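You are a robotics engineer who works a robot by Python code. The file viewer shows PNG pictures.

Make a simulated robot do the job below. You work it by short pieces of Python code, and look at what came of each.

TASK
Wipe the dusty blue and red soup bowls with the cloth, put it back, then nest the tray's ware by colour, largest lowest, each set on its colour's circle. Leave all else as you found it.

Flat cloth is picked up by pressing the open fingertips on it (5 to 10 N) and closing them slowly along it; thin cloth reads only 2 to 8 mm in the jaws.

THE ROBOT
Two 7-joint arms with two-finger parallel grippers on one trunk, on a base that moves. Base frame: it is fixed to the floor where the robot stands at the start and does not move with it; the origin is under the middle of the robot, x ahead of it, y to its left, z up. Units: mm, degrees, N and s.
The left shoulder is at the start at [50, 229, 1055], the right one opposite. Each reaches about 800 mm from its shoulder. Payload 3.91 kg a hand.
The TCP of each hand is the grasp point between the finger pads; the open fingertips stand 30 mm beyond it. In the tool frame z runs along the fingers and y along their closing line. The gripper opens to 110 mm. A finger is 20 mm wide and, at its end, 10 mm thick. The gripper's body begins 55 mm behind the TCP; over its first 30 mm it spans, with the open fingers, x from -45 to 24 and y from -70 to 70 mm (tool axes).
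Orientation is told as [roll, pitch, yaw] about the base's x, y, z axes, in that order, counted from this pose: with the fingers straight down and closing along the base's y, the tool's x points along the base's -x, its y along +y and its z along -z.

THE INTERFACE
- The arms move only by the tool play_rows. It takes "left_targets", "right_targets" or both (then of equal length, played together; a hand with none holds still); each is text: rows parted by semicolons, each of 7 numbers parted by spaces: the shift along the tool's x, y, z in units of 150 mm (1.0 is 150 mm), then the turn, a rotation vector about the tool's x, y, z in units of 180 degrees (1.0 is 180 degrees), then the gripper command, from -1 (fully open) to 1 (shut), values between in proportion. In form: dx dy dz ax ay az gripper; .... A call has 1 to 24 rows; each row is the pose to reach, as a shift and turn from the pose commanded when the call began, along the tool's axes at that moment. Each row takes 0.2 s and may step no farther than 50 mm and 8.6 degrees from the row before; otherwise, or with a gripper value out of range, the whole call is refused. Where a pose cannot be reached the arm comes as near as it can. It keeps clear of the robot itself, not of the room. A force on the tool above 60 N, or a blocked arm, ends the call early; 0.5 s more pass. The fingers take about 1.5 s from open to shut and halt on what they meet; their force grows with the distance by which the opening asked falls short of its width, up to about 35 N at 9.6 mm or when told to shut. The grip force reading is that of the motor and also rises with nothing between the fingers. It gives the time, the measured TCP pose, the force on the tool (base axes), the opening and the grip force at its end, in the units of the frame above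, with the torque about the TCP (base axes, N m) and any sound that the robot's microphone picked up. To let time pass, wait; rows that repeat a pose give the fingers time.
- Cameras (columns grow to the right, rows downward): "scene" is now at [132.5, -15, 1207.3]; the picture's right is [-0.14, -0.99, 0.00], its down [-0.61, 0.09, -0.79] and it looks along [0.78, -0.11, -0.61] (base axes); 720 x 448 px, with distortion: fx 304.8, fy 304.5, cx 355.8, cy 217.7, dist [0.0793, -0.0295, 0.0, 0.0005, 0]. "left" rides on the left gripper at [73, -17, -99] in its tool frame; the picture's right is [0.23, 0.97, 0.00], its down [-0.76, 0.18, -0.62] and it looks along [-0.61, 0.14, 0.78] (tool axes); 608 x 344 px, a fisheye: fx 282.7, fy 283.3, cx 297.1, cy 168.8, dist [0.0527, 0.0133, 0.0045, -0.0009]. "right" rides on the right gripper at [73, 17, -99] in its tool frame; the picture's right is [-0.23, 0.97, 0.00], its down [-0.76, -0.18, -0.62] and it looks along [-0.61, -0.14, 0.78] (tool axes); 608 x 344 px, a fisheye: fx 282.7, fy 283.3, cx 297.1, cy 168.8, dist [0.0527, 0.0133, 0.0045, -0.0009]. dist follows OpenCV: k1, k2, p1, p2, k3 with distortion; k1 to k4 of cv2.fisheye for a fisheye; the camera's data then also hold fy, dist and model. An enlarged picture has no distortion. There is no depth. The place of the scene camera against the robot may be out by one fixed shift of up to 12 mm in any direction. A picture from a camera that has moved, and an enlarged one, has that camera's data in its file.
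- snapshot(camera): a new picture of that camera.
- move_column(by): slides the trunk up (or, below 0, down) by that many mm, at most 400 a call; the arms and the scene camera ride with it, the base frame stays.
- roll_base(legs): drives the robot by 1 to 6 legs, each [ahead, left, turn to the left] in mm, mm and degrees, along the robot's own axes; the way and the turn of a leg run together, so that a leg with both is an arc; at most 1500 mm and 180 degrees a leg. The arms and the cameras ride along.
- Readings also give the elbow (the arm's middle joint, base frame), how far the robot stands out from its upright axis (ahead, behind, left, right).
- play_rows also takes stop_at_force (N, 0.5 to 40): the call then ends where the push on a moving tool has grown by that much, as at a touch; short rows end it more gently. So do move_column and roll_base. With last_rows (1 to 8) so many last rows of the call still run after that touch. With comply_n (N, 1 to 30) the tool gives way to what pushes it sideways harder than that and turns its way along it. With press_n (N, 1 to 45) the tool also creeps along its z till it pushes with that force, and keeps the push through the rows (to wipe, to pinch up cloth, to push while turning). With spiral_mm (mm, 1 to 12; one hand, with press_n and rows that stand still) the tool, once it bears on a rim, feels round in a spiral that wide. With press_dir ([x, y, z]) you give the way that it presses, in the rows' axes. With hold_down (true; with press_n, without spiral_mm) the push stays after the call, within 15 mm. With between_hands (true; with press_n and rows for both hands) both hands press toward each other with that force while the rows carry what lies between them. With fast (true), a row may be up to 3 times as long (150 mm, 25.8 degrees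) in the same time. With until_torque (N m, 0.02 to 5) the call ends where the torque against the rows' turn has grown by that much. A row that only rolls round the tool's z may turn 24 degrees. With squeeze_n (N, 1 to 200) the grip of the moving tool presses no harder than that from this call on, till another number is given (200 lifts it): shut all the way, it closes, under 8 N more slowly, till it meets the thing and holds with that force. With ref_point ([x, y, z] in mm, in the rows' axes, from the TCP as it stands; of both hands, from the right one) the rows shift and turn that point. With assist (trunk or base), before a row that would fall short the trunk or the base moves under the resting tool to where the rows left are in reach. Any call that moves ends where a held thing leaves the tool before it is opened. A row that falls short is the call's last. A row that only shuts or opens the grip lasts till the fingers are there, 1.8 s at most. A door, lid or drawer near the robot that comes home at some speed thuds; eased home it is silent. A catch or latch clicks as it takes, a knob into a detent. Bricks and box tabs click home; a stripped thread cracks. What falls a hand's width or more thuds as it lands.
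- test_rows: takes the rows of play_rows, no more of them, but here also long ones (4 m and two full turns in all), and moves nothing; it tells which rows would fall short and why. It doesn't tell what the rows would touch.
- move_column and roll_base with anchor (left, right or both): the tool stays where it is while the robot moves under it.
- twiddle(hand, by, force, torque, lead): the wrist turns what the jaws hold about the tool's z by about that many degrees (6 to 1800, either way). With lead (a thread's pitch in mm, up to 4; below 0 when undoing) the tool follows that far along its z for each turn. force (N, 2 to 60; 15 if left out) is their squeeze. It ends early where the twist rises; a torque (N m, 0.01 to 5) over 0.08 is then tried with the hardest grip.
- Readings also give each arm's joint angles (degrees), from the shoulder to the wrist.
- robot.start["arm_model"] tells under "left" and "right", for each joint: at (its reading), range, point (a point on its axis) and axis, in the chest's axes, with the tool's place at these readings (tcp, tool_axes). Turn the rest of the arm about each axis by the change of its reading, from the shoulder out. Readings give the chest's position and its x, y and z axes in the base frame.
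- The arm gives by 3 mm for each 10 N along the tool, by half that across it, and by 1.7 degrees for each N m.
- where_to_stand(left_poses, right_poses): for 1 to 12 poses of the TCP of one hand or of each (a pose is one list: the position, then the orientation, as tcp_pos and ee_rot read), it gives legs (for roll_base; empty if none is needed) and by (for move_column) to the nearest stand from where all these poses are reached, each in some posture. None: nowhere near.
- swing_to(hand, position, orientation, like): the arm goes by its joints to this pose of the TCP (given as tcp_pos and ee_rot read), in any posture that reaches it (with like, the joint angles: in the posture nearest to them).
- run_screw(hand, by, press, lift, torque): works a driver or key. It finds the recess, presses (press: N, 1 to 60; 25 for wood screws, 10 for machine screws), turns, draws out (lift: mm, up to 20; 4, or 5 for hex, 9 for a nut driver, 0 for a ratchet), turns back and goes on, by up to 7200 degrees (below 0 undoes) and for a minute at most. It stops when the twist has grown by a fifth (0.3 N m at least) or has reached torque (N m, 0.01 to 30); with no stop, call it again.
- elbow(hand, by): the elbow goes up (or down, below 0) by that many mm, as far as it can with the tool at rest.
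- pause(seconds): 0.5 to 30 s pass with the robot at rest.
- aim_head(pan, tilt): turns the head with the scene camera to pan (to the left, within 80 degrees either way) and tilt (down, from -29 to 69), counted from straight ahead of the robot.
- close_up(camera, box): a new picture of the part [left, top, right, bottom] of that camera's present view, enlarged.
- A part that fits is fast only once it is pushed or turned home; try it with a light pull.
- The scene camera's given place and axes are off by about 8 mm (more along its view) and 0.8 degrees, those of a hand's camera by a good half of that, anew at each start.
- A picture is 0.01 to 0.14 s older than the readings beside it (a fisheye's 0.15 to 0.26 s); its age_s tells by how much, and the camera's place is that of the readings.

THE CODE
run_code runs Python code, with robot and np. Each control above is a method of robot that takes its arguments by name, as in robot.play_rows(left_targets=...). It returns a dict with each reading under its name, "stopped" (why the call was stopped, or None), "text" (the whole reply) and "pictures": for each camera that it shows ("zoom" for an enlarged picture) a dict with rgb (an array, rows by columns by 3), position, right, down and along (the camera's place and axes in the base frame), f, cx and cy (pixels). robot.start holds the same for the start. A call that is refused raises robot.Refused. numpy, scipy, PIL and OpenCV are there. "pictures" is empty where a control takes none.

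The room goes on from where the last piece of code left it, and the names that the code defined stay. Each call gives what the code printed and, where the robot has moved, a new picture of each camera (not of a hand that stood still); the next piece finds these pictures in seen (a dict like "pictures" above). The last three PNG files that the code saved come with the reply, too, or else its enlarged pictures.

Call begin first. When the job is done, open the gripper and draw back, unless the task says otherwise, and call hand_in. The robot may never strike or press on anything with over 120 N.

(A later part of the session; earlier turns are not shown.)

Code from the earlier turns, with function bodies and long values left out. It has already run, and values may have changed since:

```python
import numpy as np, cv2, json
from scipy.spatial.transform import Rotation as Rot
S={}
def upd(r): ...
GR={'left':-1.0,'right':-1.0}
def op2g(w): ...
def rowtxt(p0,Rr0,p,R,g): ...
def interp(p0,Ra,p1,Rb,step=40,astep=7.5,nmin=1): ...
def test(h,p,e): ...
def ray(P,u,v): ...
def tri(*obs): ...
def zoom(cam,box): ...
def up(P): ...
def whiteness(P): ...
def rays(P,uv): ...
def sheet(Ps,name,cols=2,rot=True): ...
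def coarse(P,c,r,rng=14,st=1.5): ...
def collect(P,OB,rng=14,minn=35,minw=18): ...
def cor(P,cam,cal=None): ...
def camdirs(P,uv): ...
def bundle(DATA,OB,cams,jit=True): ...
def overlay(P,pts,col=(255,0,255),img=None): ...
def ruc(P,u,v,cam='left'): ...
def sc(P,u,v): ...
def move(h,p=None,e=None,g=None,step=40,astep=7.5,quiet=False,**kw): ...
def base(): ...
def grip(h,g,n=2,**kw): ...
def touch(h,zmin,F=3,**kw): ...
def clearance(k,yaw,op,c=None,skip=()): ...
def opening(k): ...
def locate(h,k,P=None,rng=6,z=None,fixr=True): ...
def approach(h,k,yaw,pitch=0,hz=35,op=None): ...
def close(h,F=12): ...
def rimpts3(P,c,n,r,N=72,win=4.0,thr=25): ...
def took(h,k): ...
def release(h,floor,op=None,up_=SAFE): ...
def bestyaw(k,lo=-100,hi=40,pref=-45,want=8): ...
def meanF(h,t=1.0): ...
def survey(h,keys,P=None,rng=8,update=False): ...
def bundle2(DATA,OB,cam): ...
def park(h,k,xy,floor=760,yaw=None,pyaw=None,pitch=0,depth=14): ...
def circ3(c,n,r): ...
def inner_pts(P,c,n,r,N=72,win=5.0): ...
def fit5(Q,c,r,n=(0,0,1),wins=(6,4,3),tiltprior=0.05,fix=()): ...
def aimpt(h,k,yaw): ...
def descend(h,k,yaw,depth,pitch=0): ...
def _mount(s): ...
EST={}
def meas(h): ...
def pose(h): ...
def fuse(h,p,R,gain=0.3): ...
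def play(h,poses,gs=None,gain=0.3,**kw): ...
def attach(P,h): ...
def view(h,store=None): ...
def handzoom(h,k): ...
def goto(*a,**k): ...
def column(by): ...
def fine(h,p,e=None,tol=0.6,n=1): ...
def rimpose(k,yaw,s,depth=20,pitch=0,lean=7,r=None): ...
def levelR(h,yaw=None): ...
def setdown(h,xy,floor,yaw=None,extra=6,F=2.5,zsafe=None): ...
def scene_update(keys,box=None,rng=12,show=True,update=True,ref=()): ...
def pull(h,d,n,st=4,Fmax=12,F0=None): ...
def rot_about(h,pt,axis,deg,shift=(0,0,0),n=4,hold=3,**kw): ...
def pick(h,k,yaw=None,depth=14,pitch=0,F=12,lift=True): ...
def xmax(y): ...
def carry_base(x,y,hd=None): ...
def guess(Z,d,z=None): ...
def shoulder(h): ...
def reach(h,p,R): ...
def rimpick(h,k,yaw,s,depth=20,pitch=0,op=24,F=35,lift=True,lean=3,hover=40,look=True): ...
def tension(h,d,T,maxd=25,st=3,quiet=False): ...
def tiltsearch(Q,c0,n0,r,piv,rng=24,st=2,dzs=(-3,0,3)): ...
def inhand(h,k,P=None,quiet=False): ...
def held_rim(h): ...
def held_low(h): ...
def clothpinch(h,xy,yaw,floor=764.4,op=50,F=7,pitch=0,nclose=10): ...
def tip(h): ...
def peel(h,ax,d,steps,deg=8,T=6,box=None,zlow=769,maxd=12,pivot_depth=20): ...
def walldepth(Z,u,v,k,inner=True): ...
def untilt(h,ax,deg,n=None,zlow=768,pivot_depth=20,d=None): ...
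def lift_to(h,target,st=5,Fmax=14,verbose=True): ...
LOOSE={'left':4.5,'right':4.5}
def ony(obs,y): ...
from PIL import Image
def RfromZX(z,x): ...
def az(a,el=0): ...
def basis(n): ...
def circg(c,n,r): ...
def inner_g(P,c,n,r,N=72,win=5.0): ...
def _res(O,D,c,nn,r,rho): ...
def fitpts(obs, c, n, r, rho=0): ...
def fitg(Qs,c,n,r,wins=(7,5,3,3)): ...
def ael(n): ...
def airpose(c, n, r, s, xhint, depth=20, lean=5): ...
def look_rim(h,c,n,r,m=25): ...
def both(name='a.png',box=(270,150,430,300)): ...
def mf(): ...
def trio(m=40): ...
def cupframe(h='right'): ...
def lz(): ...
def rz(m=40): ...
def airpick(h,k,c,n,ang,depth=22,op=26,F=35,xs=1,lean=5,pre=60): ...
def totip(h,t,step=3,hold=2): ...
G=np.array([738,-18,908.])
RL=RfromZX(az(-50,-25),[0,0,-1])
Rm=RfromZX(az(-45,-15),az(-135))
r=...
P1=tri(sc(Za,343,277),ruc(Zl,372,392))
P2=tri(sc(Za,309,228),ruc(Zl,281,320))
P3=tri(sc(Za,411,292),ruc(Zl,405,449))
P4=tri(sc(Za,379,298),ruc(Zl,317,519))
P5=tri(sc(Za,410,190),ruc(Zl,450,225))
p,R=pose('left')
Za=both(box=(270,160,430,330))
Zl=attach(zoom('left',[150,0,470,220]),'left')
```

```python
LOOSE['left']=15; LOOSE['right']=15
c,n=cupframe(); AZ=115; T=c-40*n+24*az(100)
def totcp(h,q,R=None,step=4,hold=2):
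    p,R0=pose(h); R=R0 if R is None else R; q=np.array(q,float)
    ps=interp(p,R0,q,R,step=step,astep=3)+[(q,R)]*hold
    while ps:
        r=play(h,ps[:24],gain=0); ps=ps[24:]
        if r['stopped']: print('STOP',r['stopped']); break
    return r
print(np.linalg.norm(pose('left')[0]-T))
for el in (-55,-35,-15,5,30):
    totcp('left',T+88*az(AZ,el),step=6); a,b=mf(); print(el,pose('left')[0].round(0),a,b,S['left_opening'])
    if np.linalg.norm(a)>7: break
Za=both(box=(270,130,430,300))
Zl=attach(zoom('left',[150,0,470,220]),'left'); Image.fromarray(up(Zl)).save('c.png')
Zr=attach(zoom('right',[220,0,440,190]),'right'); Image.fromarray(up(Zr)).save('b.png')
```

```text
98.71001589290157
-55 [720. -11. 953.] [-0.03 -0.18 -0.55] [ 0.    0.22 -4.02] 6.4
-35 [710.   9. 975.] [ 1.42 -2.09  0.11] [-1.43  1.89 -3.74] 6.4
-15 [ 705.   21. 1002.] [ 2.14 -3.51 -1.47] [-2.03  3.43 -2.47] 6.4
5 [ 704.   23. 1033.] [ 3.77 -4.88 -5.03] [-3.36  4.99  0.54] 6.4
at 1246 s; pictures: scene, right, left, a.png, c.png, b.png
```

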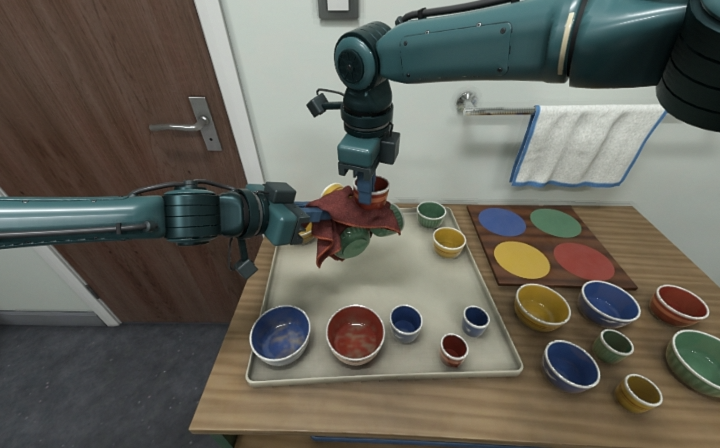

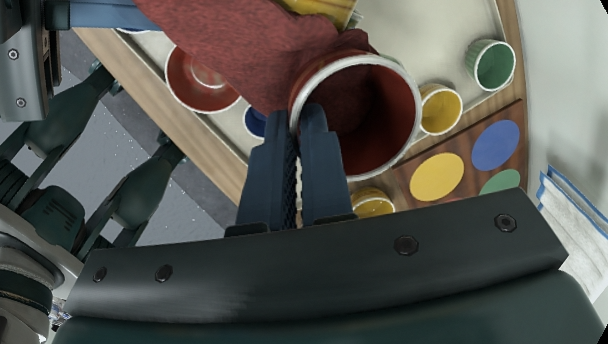

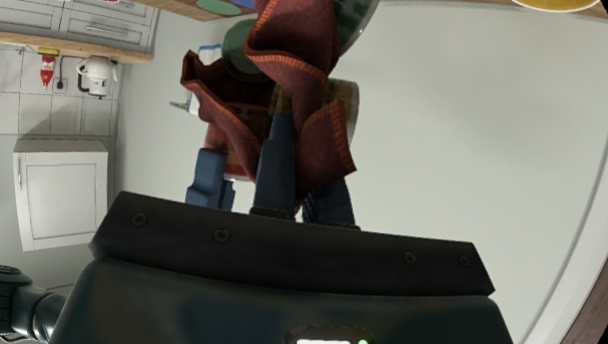

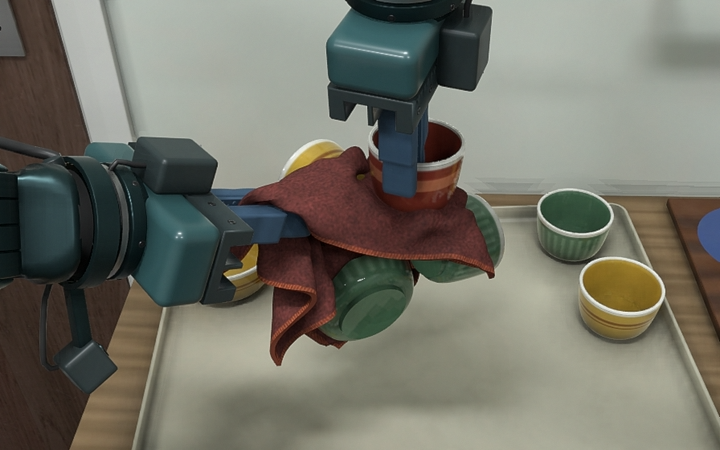

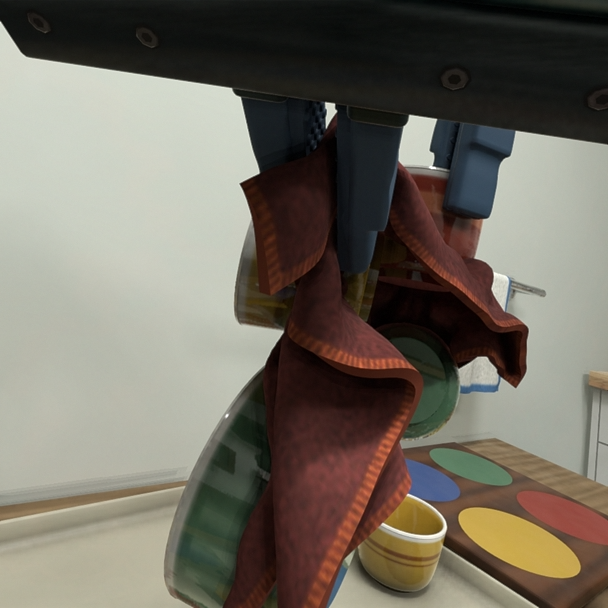

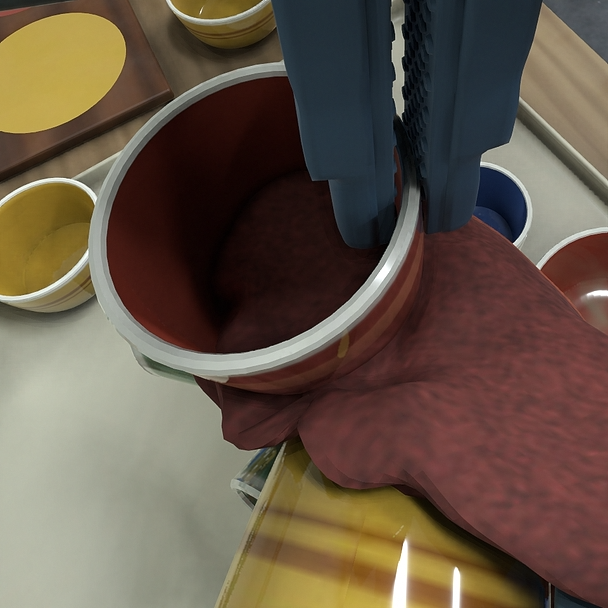

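```python
c,n=cupframe(); T=c-40*n+24*az(130)
v=pose('left')[0]-T; rho=np.linalg.norm(v); print(v,rho)
for A_,el in ((122,12),(128,20),(133,28),(135,35),(135,42)):
    totcp('left',T+rho*az(A_,el),step=4); a,b=mf(); F=np.linalg.norm(b+[0,0,2]); print(A_,el,round(rho),pose('left')[0].round(0),a,b,S['right_torque'],S['left_opening'],S['right_opening'])
    rho+=np.clip((8-F)*1.0,-4,4)
    if F>14: break
def trio2():
    global Za,Zl,Zr
    Za=both(box=(270,120,430,290))
    Zl=attach(zoom('left',[150,0,470,220]),'left'); Image.fromarray(up(Zl)).save('c.png')
    Zr=attach(zoom('right',[220,0,440,190]),'right'); Image.fromarray(up(Zr)).save('b.png')
trio2()
```

```text
[-25.79  84.7    7.67] 88.87259833514672
122 12 89 [ 684.   12. 1043.] [ 6.86 -4.17 -5.8 ] [-6.75  4.15  1.7 ] [0.35, 0.33, 0.34] 6.4 4.8
128 20 88 [ 679.    4. 1055.] [ 7.01 -2.2  -6.77] [-6.99  2.24  2.55] [0.25, 0.26, 0.34] 6.4 5.3
133 28 87 [ 677.   -5. 1066.] [ 7.34 -0.86 -8.11] [-7.18  0.98  4.02] [0.25, 0.21, 0.33] 6.5 5.4
135 35 86 [ 680.  -12. 1074.] [ 6.86  1.04 -9.31] [-6.87 -0.76  5.22] [0.17, 0.13, 0.26] 6.5 5.3
135 42 84 [ 685.  -17. 1081.] [  4.62   3.28 -10.47] [-4.23 -3.44  6.26] [0.15, 0.02, 0.12] 6.4 5.2
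at 1258 s; pictures: scene, right, left, a.png, c.png, b.png
```

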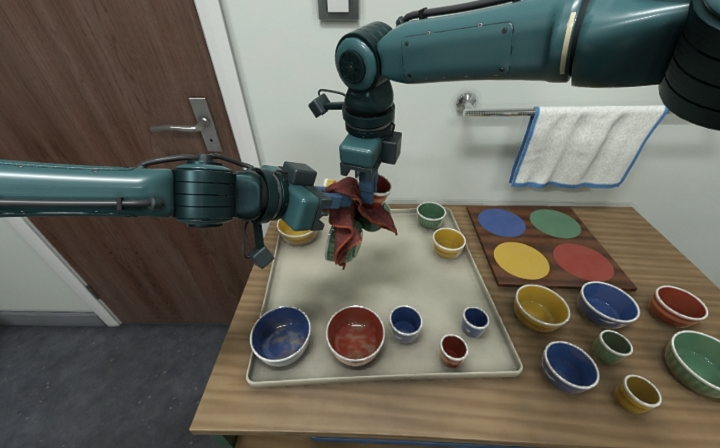

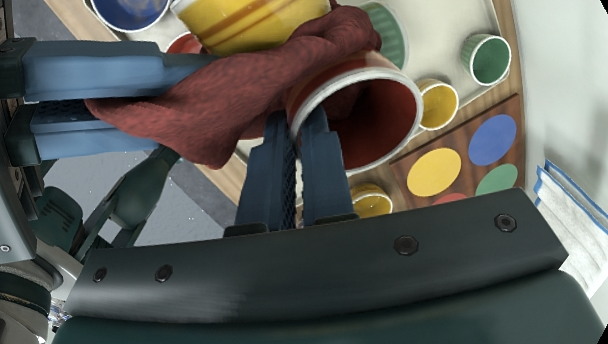

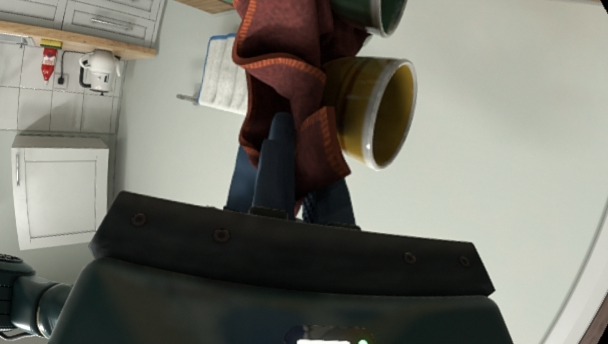

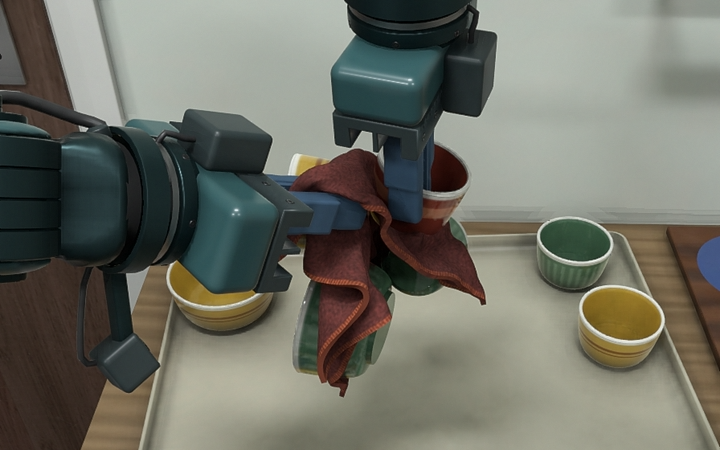

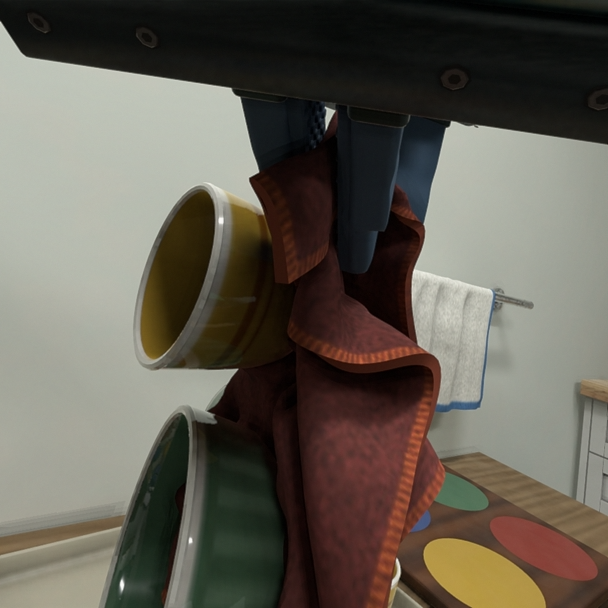

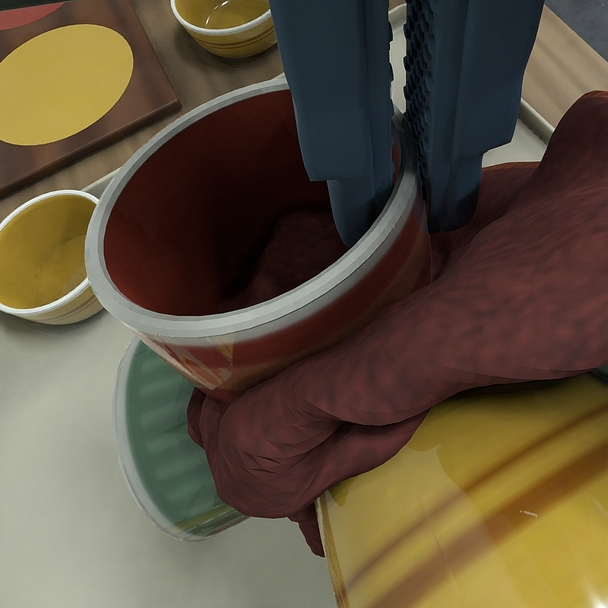

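```python
totcp('left',[680,-2,1062]); totcp('left',[690,12,1043]); totcp('left',[708,18,1030]); print(mf())
def play2(PL,PR,gl=None,gr=None,**kw):
    pl,Rl=pose('left'); pr,Rr=pose('right')
    gl=[GR['left']]*len(PL) if gl is None else gl; gr=[GR['right']]*len(PR) if gr is None else gr
    r=upd(robot.play_rows(left_targets='; '.join(rowtxt(pl,Rl,p,R,g) for (p,R),g in zip(PL,gl)),right_targets='; '.join(rowtxt(pr,Rr,p,R,g) for (p,R),g in zip(PR,gr)),**kw))
    GR['left']=gl[-1]; GR['right']=gr[-1]
    for h,P in(('left',PL),('right',PR)):
        if r['stopped']: EST[h]=meas(h)
        else: fuse(h,np.array(P[-1][0],float),P[-1][1],0)
    if r['stopped']: print('STOP',r['stopped'])
    sh=[l for l in r['text'].split('\n') if 'out of reach' in l]
    if sh: print(sh)
    return r
c,n=cupframe(); pl,Rl=pose('left'); pr,Rr=pose('right'); ax=np.cross([0,0,1.],az(-110))
def Rv(ax,deg): return Rot.from_rotvec(np.array(ax)/np.linalg.norm(ax)*np.radians(deg)).as_matrix()
sh=np.array([5,0,-35.])
for f in (0.5,1):
    Q=Rv(ax,85*f); 
    print('R',end=' '); test('right',c+sh*f+Q@(pr-c),Q@Rr)
    print('L',c+sh*f+Q@(pl-c),end=' '); test('left',c+sh*f+Q@(pl-c),Rv(ax,30*f)@Rl)
trio2()
```

```text
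(array([ 0.16, -0.31, -0.92]), array([-0.01,  0.28, -2.79]))
R every row is in reach
L [ 711.45   20.61 1075.36] every row is in reach
R every row is in reach
L [ 700.12  -17.37 1106.08] every row is in reach
at 1265 s; pictures: scene, right, left, a.png, c.png, b.png
```

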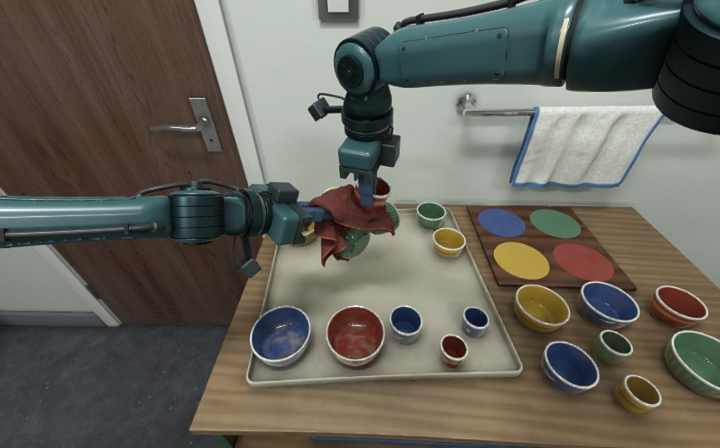

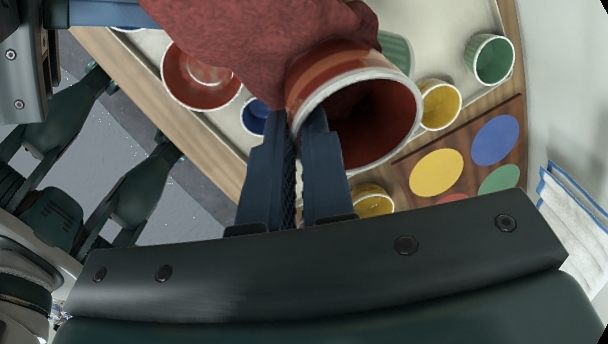

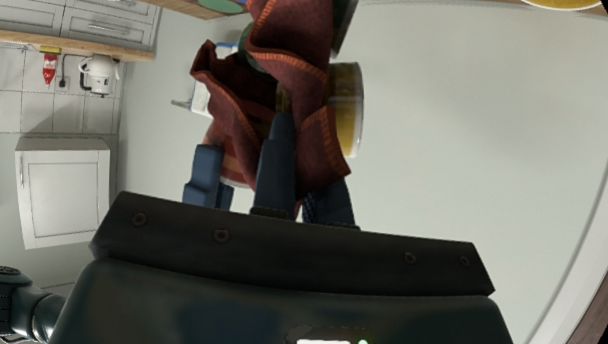

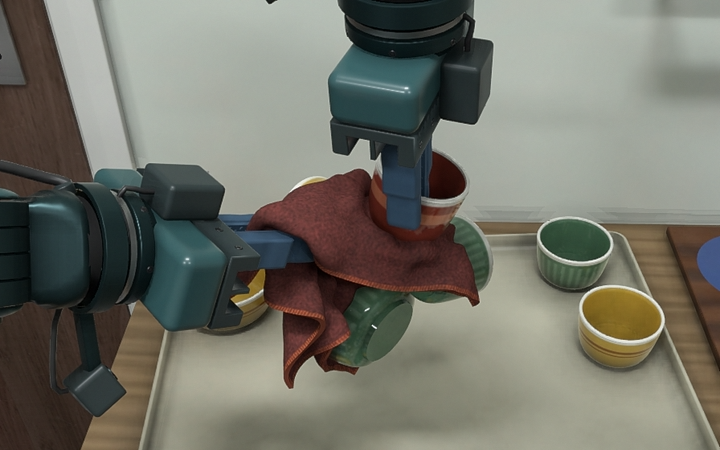

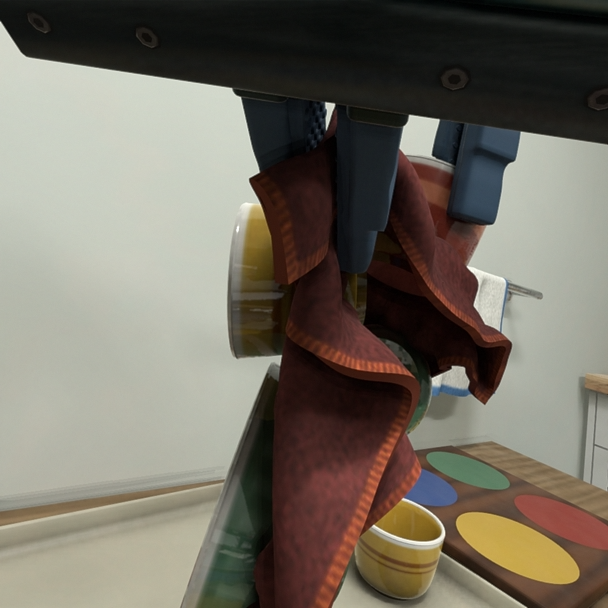

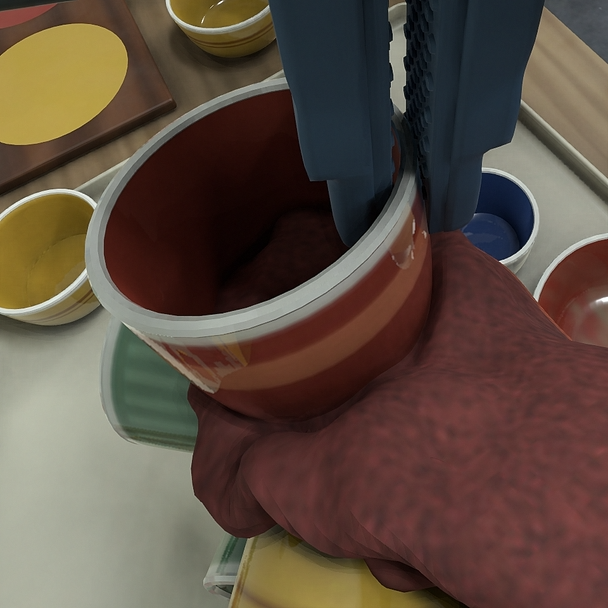

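```python
c,n=cupframe(); pl,Rl=pose('left'); pr,Rr=pose('right'); ax=np.cross([0,0,1.],az(-110)); sh=np.array([5,0,-35.])
for k in range(4):
    fs=list((k+np.arange(1,9)/8)/4)+[(k+1)/4]*2
    PL=[(c+sh*f+Rv(ax,85*f)@(pl-c),Rv(ax,40*f)@Rl) for f in fs]; PR=[(c+sh*f+Rv(ax,85*f)@(pr-c),Rv(ax,85*f)@Rr) for f in fs]
    r=play2(PL,PR); a,b=mf(); print(k,pose('left')[0].round(0),pose('right')[0].round(0),a,b,S['right_joint angles'])
    if np.linalg.norm(a)>9 or r['stopped']: break
trio2()
```

```text
0 [ 712.   25. 1052.] [ 716.  -72. 1064.] [ 0.19 -0.09 -2.11] [-0.11  0.37 -2.05] [106.8, 19.7, -110.8, 82.4, 107.3, -56.2, 168.9]
1 [ 711.   21. 1075.] [ 716.  -75. 1053.] [ 0.4   0.12 -2.92] [-0.72  0.31 -1.53] [100.4, 31.5, -108.2, 92.4, 103.8, -34.7, 166.9]
2 [ 707.    6. 1095.] [ 717.  -76. 1042.] [ 1.29  0.2  -4.74] [-1.21 -0.52  0.27] [83.1, 39.6, -97.0, 95.4, 108.9, -17.3, 149.5]
3 [ 700.  -17. 1106.] [ 718.  -77. 1030.] [ 3.1   1.85 -5.95] [-2.78 -1.73  1.71] [46.9, 36.0, -59.4, 91.2, 127.5, -21.1, 107.9]
at 1279 s; pictures: scene, right, left, a.png, c.png, b.png
```

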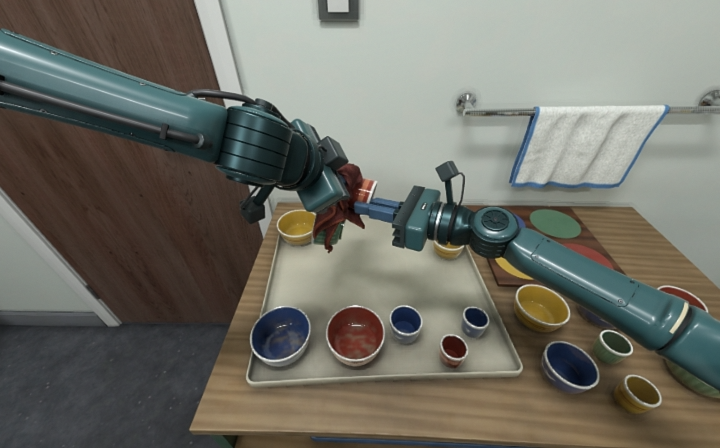

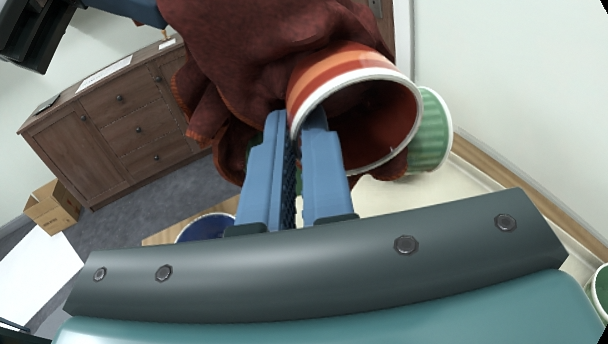

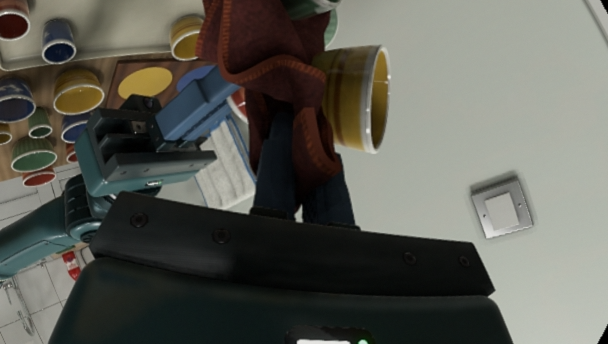

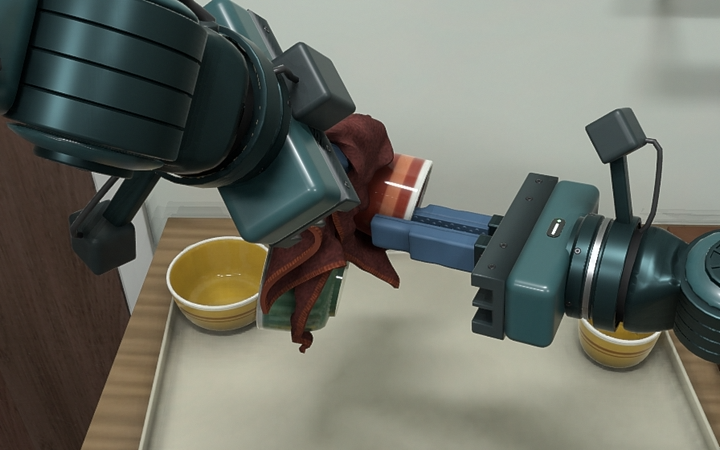

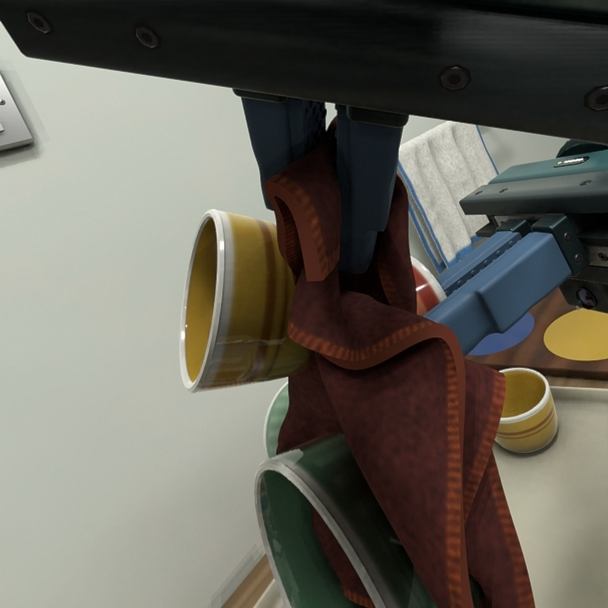

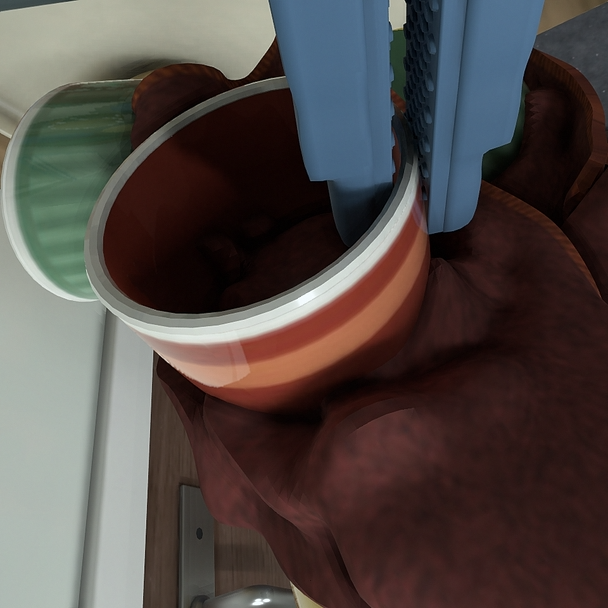

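```python
totcp('left',[722,-8,1108]); print(mf())
totcp('left',[732,-4,1109]); print(mf())
grip('right',op2g(14),n=2); grip('right',op2g(26),n=2); print(mf())
p,R=pose('right'); move('right',p-R[:,2]*50,R,step=6); print(mf())
LOOSE['right']=4.5
p,R=pose('right'); move('right',p-R[:,2]*50,R,step=20)
print(S['left_joint angles'],pose('left')[1])
upd(robot.pause(seconds=2))
trio2()
```

```text
(array([ 0.25,  1.39, -3.21]), array([-0.39, -1.35, -0.85]))
(array([ 0.12,  0.89, -2.91]), array([-0.1 , -0.91, -1.34]))
(array([ 0.73,  0.18, -4.28]), array([-0.73,  0.18,  0.13]))
right p=[696.1, -121.7, 1034.1] rot=[3.8, 84.8, -111.1] F=[0.5, 0.2, -0.6] open=26.6 gf=0.0
(array([ 0.25,  0.02, -4.03]), array([-0.12,  0.19, -0.29]))
right p=[674.8, -167.3, 1040.1] rot=[4.4, 84.8, -110.5] F=[0.2, -0.4, 0.3] open=26.5 gf=0.0
[120.0, 27.1, -125.7, 106.6, 51.8, -36.1, 37.3] [[-0.09  0.7   0.71]
 [ 0.83  0.45 -0.34]
 [-0.56  0.56 -0.61]]
at 1293 s; pictures: scene, right, left, a.png, c.png, b.png
```

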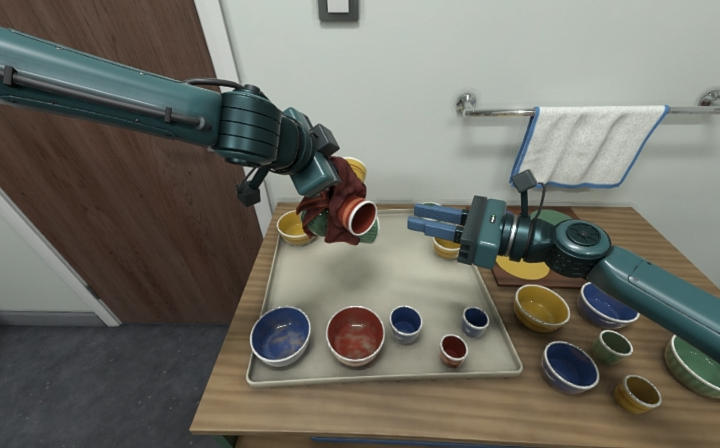

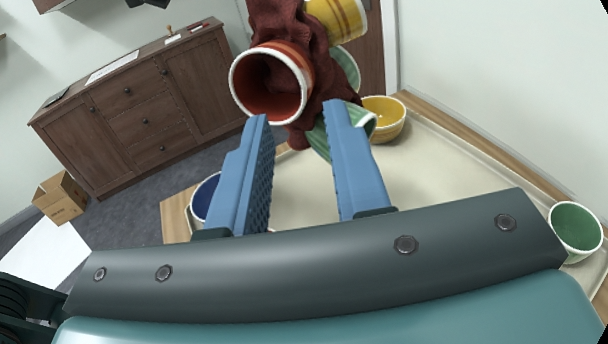

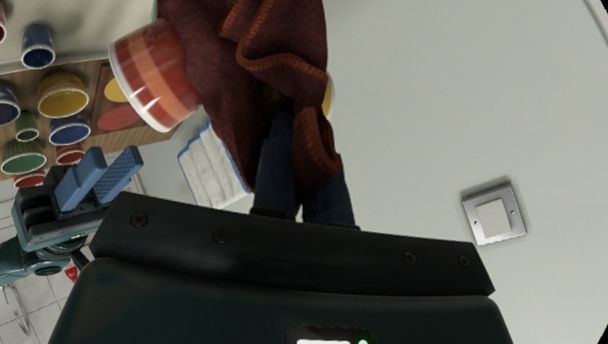

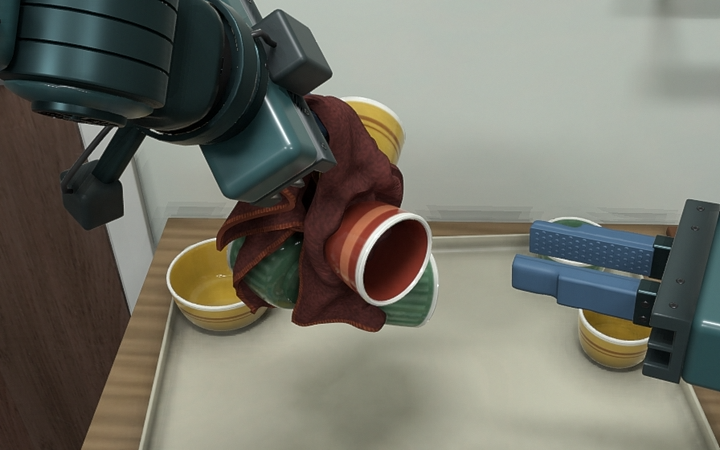

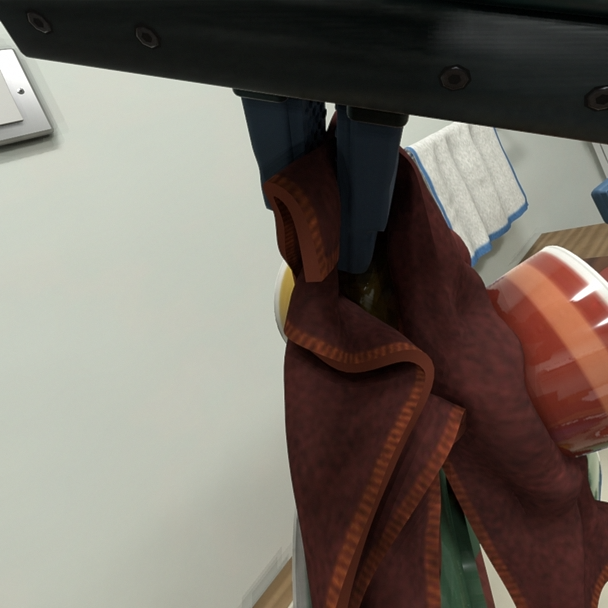

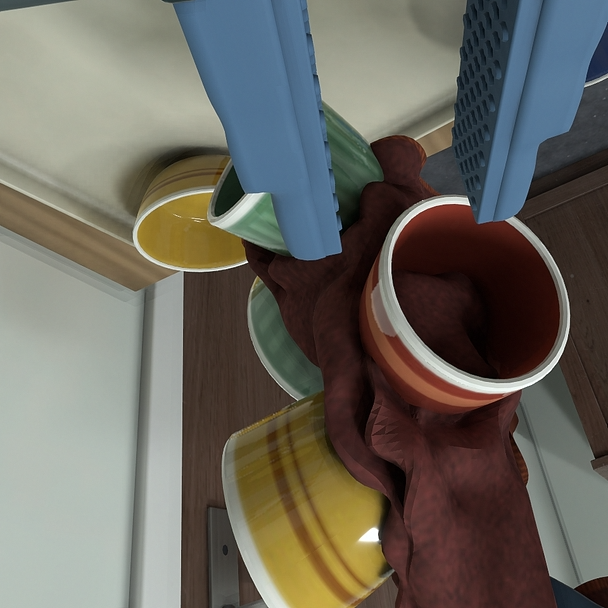

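```python
LOOSE['left']=7
p,R=pose('left'); Rn=RfromZX([0.15,-0.15,-1],[0.15,1,0])
r=test('left',p+[25,0,-10],Rn)
assert 'every row' in r['text']
totcp('left',p+[25,0,-10],Rn); print(S['left_joint angles'])
upd(robot.pause(seconds=6))
Za=both(box=(270,140,430,300))
Zr=attach(zoom('right',[180,0,420,190]),'right'); Image.fromarray(Zr['rgb']).save('b.png')
```

```text
every row is in reach
[110.0, 12.4, -113.4, 64.0, 115.6, -70.8, -53.4]
at 1303 s; pictures: scene, left, a.png, b.png
```

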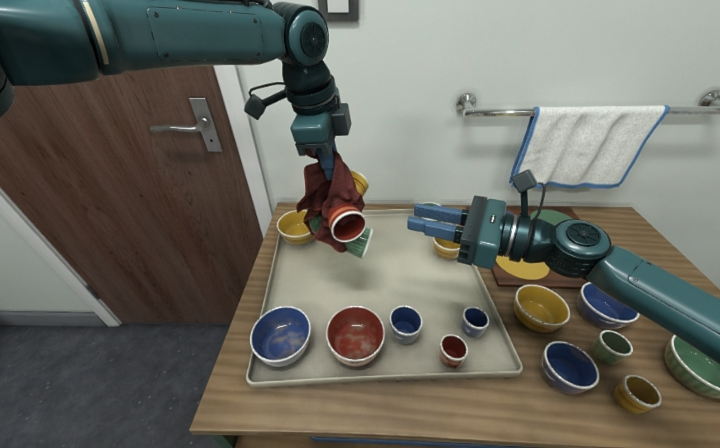

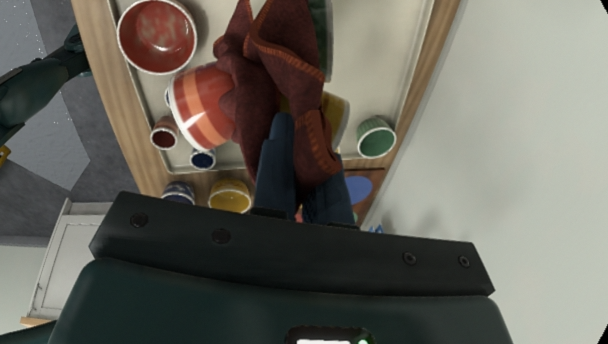

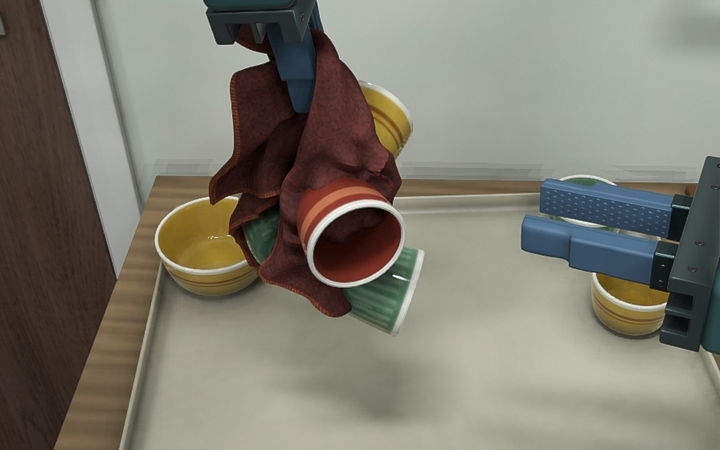

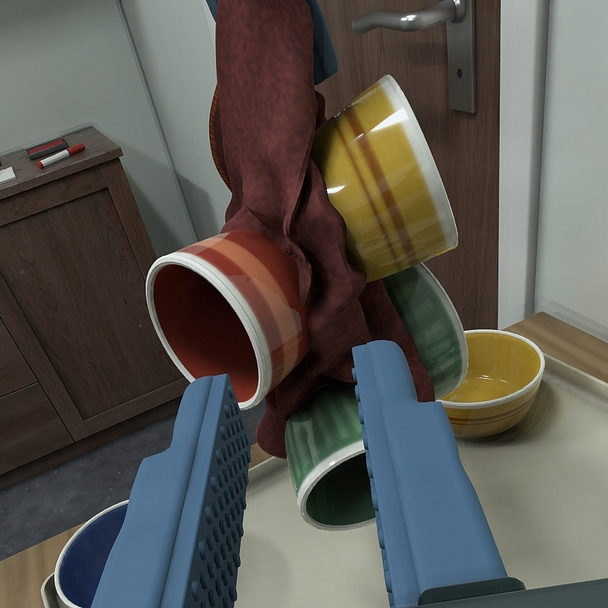

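```python
p,R=pose('left'); rot_about('left',p,[0,0,1],35,n=12,hold=2)
upd(robot.pause(seconds=8))
Za=both(box=(270,140,430,300))
Zr=attach(zoom('right',[180,0,420,190]),'right'); Image.fromarray(Zr['rgb']).save('b.png')
```

```text
[757.5, -4.7, 1098.0] [9.8, -6.8, -64.8] F [-0.5, -0.3, -3.7] other [-0.2, -1.3, -0.4] open 6.2 26.5
at 1314 s; pictures: scene, left, a.png, b.png
```

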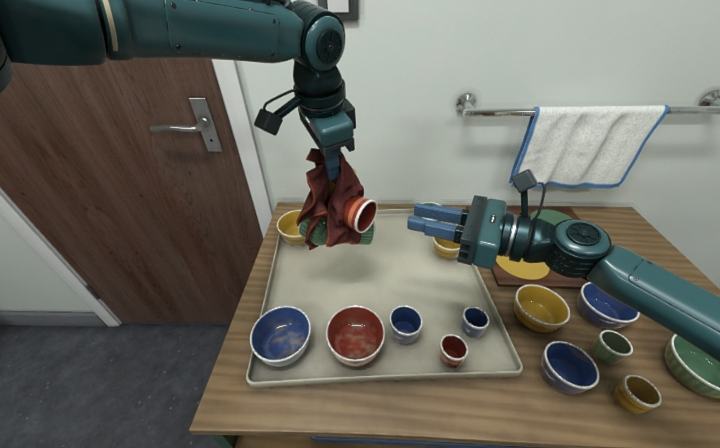

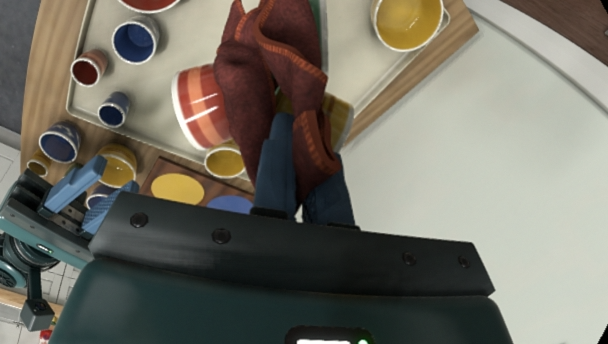

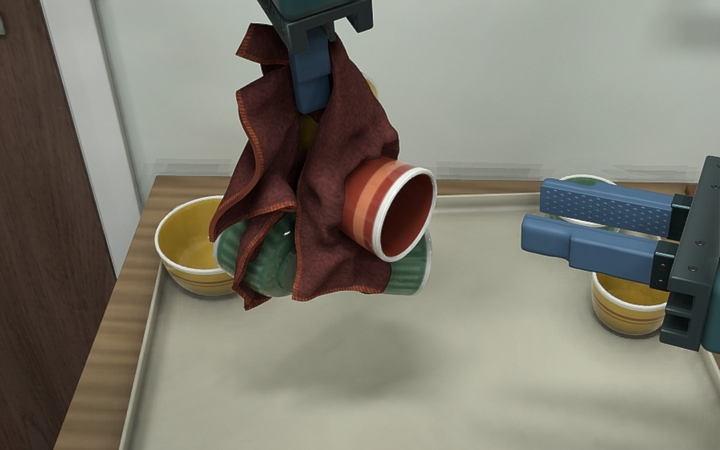

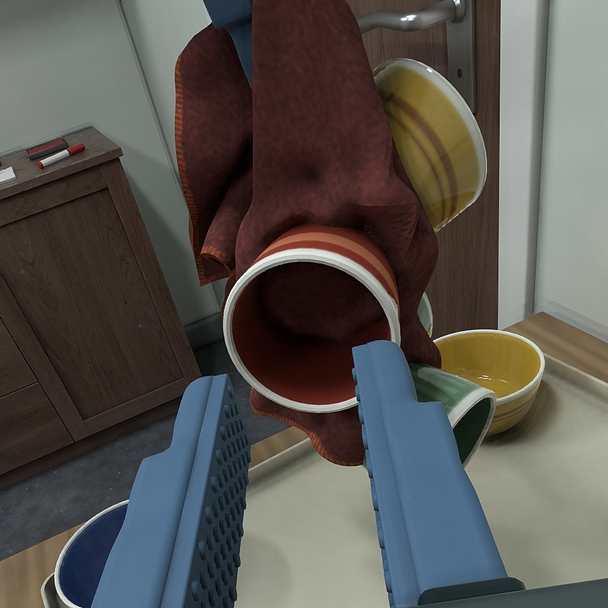

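```python
def fitman(Q,uv,r,dist,n0):
    uv=np.array(uv,float); o,d=ray(Q,*uv.mean(0)); c,n,N,e=fitpts([(Q,uv)],o+d*dist,n0,r); c,n,N,e=fitg([Q],c,n,r); print(c,ael(n),N,e); return c,n
c1,n1=fitman(cor(Zr,'right'),[(305,256),(394,320),(320,407),(229,330),(252,272),(368,278),(255,385)],30.5,200,az(-115,-10))
print(S["right joints allow a turn about the tool's z of"])
cR4,nR4=airpick('right','R4',c1,n1,10,depth=24,xs=-1,pre=70)
print(S['right_joint angles'])
Za=both(box=(270,140,430,300))
Zr=attach(zoom('right',[150,0,390,190]),'right'); Image.fromarray(np.rot90(Zr['rgb'],1)).save('b.png')
```

```text
[ 719.11  -73.38 1008.26] [-127.7    0.4] 62 0.03230918694629903
[90.0, -290.0]
target [ 719.81  -81.21 1038.57] [ 84.6   10.   -37.74] reach 424
[ 719.03  -72.05 1009.04] [-127.4    0.8] 64 0.0418968452113333
[ 719.67  -71.98 1008.25] [-127.3    0.7] 60 0.04076164995492082
right p=[720.4, -79.2, 1037.4] rot=[84.3, 10.1, -37.6] F=[-0.6, 0.0, -0.2] open=4.3 gf=35.1
[42.4, 35.3, -55.3, 99.2, 70.5, -13.7, 83.2]
at 1323 s; pictures: scene, right, a.png, b.png
```

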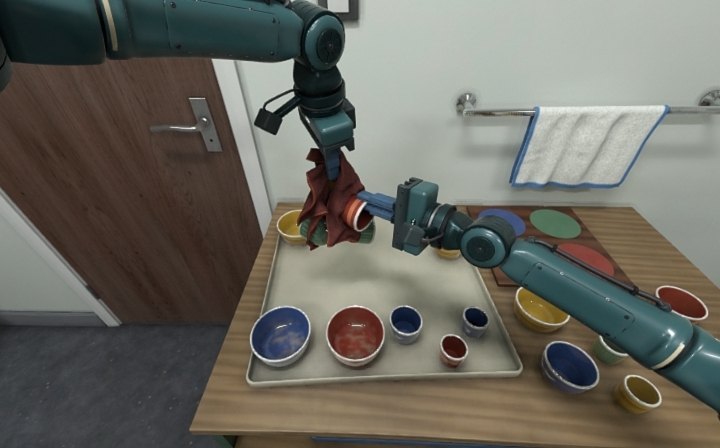

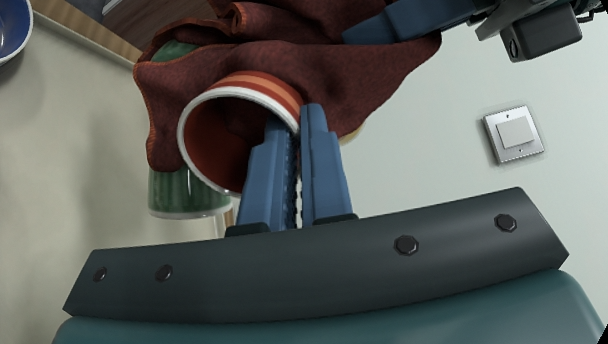

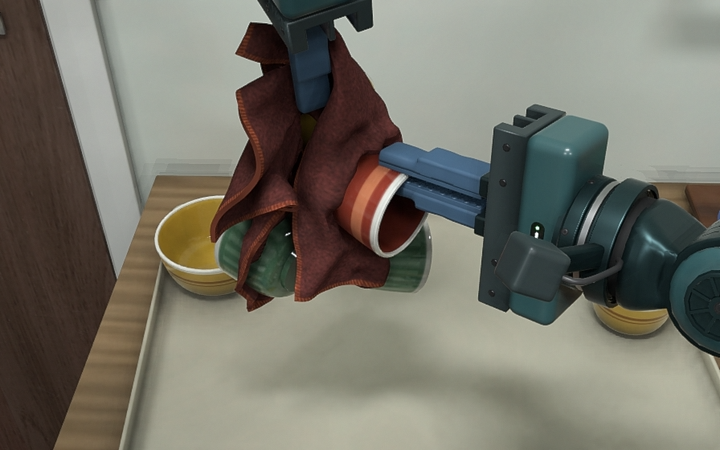

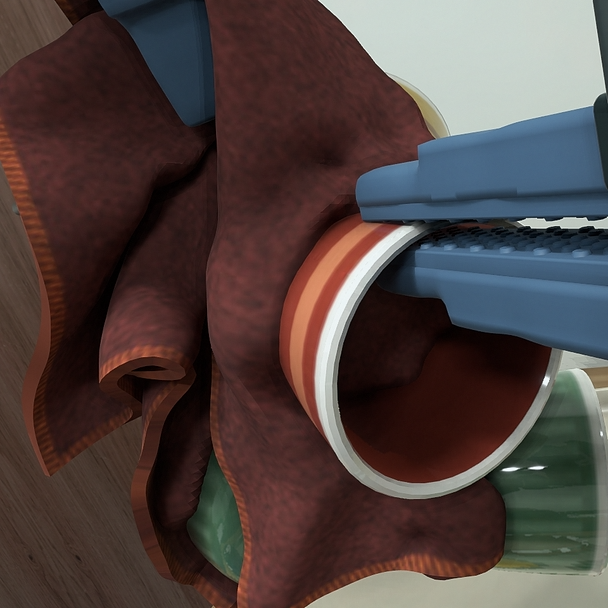

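```python
LOOSE['left']=20; LOOSE['right']=20
p,R=pose('left'); E=p-12*R[:,2]-8*R[:,0]; print(E)
c,n=cupframe(); a_n=ael(n)[0]
Rn=RfromZX(az(a_n+90,-12),az(a_n+180,-40))
En=E+[-3,-4,-10]; pn=En+12*Rn[:,2]+8*Rn[:,0]
r=test('left',pn,Rn); assert 'every row' in r['text']
ps=interp(E,R,En,Rn,astep=3)
ps=[(e+12*Q[:,2]+8*Q[:,0],Q) for e,Q in ps]; k=len(ps)//3+1
for i in range(3):
    seg=ps[i*k:(i+1)*k]; play('left',seg+[seg[-1]]*2,gain=0); a,b=mf(); print(a,b,S['left_joint angles'])
    if np.linalg.norm(a)>10: break
def trio3():
    global Za,Zl,Zr
    Za=both(box=(270,140,430,300))
    Zr=attach(zoom('right',[150,0,390,190]),'right'); Image.fromarray(np.rot90(Zr['rgb'],1)).save('b.png')
    Zl=attach(zoom('left',[150,0,470,220]),'left'); Image.fromarray(up(Zl)).save('c.png')
trio3()
```

```text
[ 757.94  -10.75 1111.71]
every row is in reach
[ 0.1   0.51 -3.76] [-0.05  0.02 -0.07] [118.3, 19.4, -125.1, 88.7, 91.6, -38.9, 0.8]
[ 0.32  0.1  -3.63] [-0.25  0.01 -0.21] [104.7, 32.2, -115.1, 100.6, 34.2, -30.0, 30.5]
[ 0.24  0.21 -5.04] [-0.13 -0.13  0.81] [84.3, 38.3, -97.8, 101.1, -0.7, -25.8, 38.6]
at 1333 s; pictures: scene, left, a.png, b.png, c.png
```

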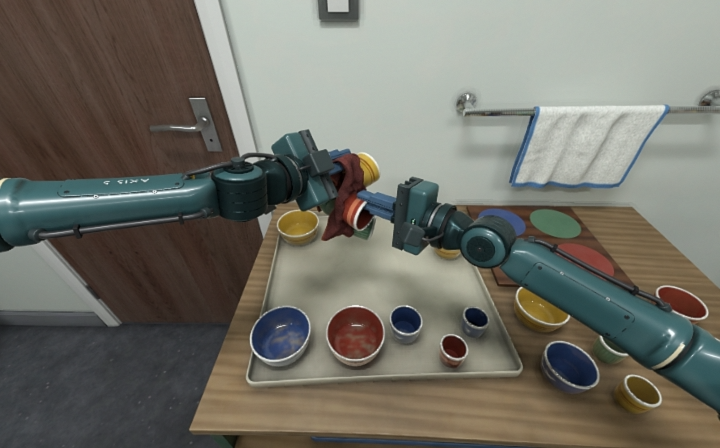

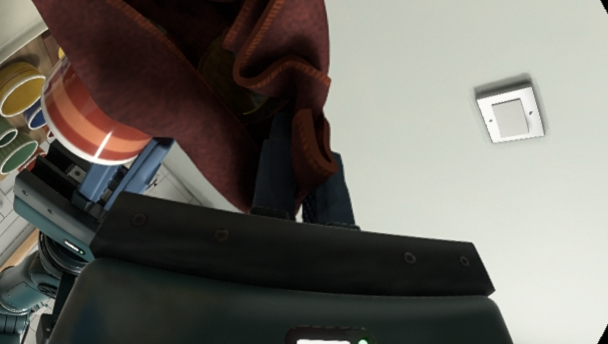

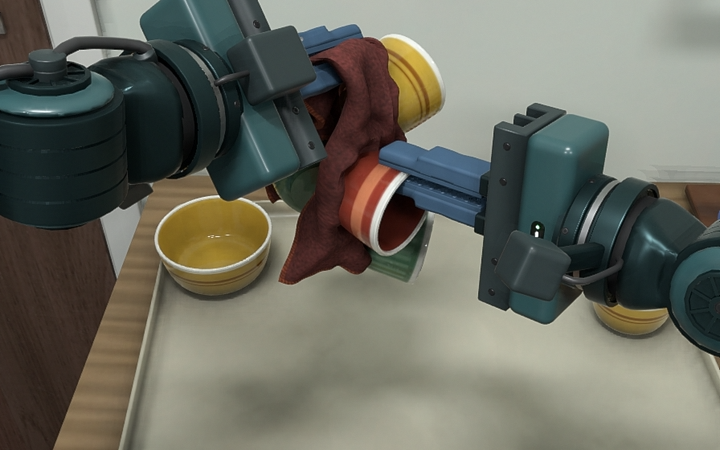

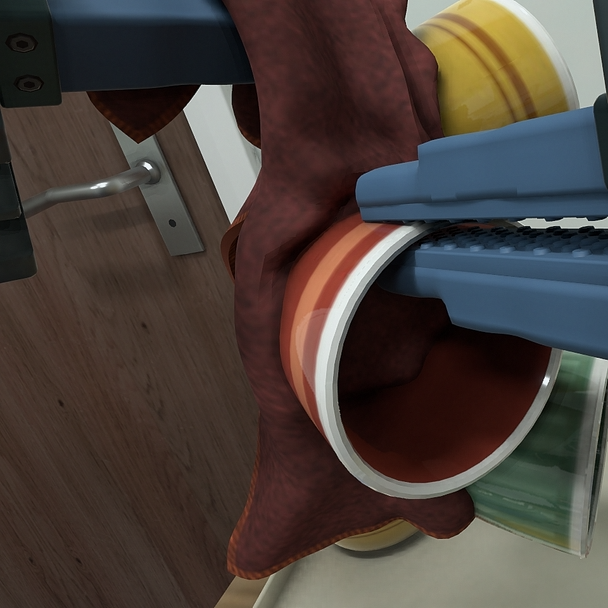

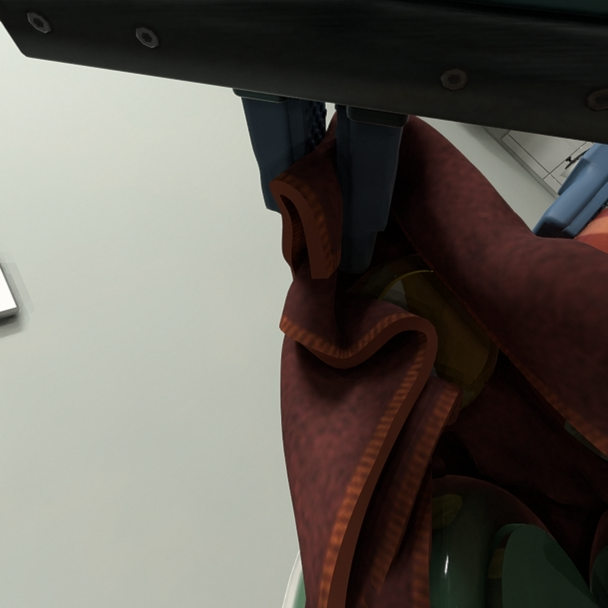

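```python
c,n=cupframe(); upv=np.array([0,0,1.]); side=np.cross(upv,n); T=c-38*n+26*upv
def Eof(): p,R=pose('left'); return p-12*R[:,2]-8*R[:,0]
def toE(e,step=3): p,R=pose('left'); return totcp('left',np.array(e)+12*R[:,2]+8*R[:,0],step=step)
v=Eof()-T; rho=np.hypot(v@n,v[2]); th=np.degrees(np.arctan2(v@n,v[2])); lat=v@side; print(rho,th,lat)
for th in (-15,-3,9,20,30,38):
    toE(T+rho*(n*np.sin(np.radians(th))+upv*np.cos(np.radians(th)))+lat*side); a,b=mf()
    F=np.linalg.norm(b); print(th,round(rho,1),'n %.1f up %.1f side %.1f'%(b@n,b[2],b@side),S['right_torque'],S['left_opening'],S['right_opening'])
    rho+=np.clip((6-F)*1.0,-3,3)
    if F>13: break
trio3()
```

```text
73.49544747384222 -22.448352616505712 -6.668420807655231
-15 73.5 n 0.6 up 1.8 side -0.2 [0.04, -0.11, -0.04] 6.2 4.2
-3 76.5 n 2.2 up 5.0 side -0.8 [0.08, -0.22, -0.03] 6.3 4.2
9 77.0 n 4.9 up 6.9 side -1.3 [0.07, -0.26, -0.03] 6.3 4.2
20 74.5 n 6.8 up 6.6 side -1.7 [0.07, -0.21, -0.06] 6.3 4.2
30 71.5 n 9.8 up 5.4 side -2.0 [0.07, -0.18, -0.07] 6.2 4.2
38 68.5 n 12.1 up 2.6 side -2.7 [0.08, -0.14, -0.07] 6.2 4.2
at 1349 s; pictures: scene, right, left, a.png, b.png, c.png
```

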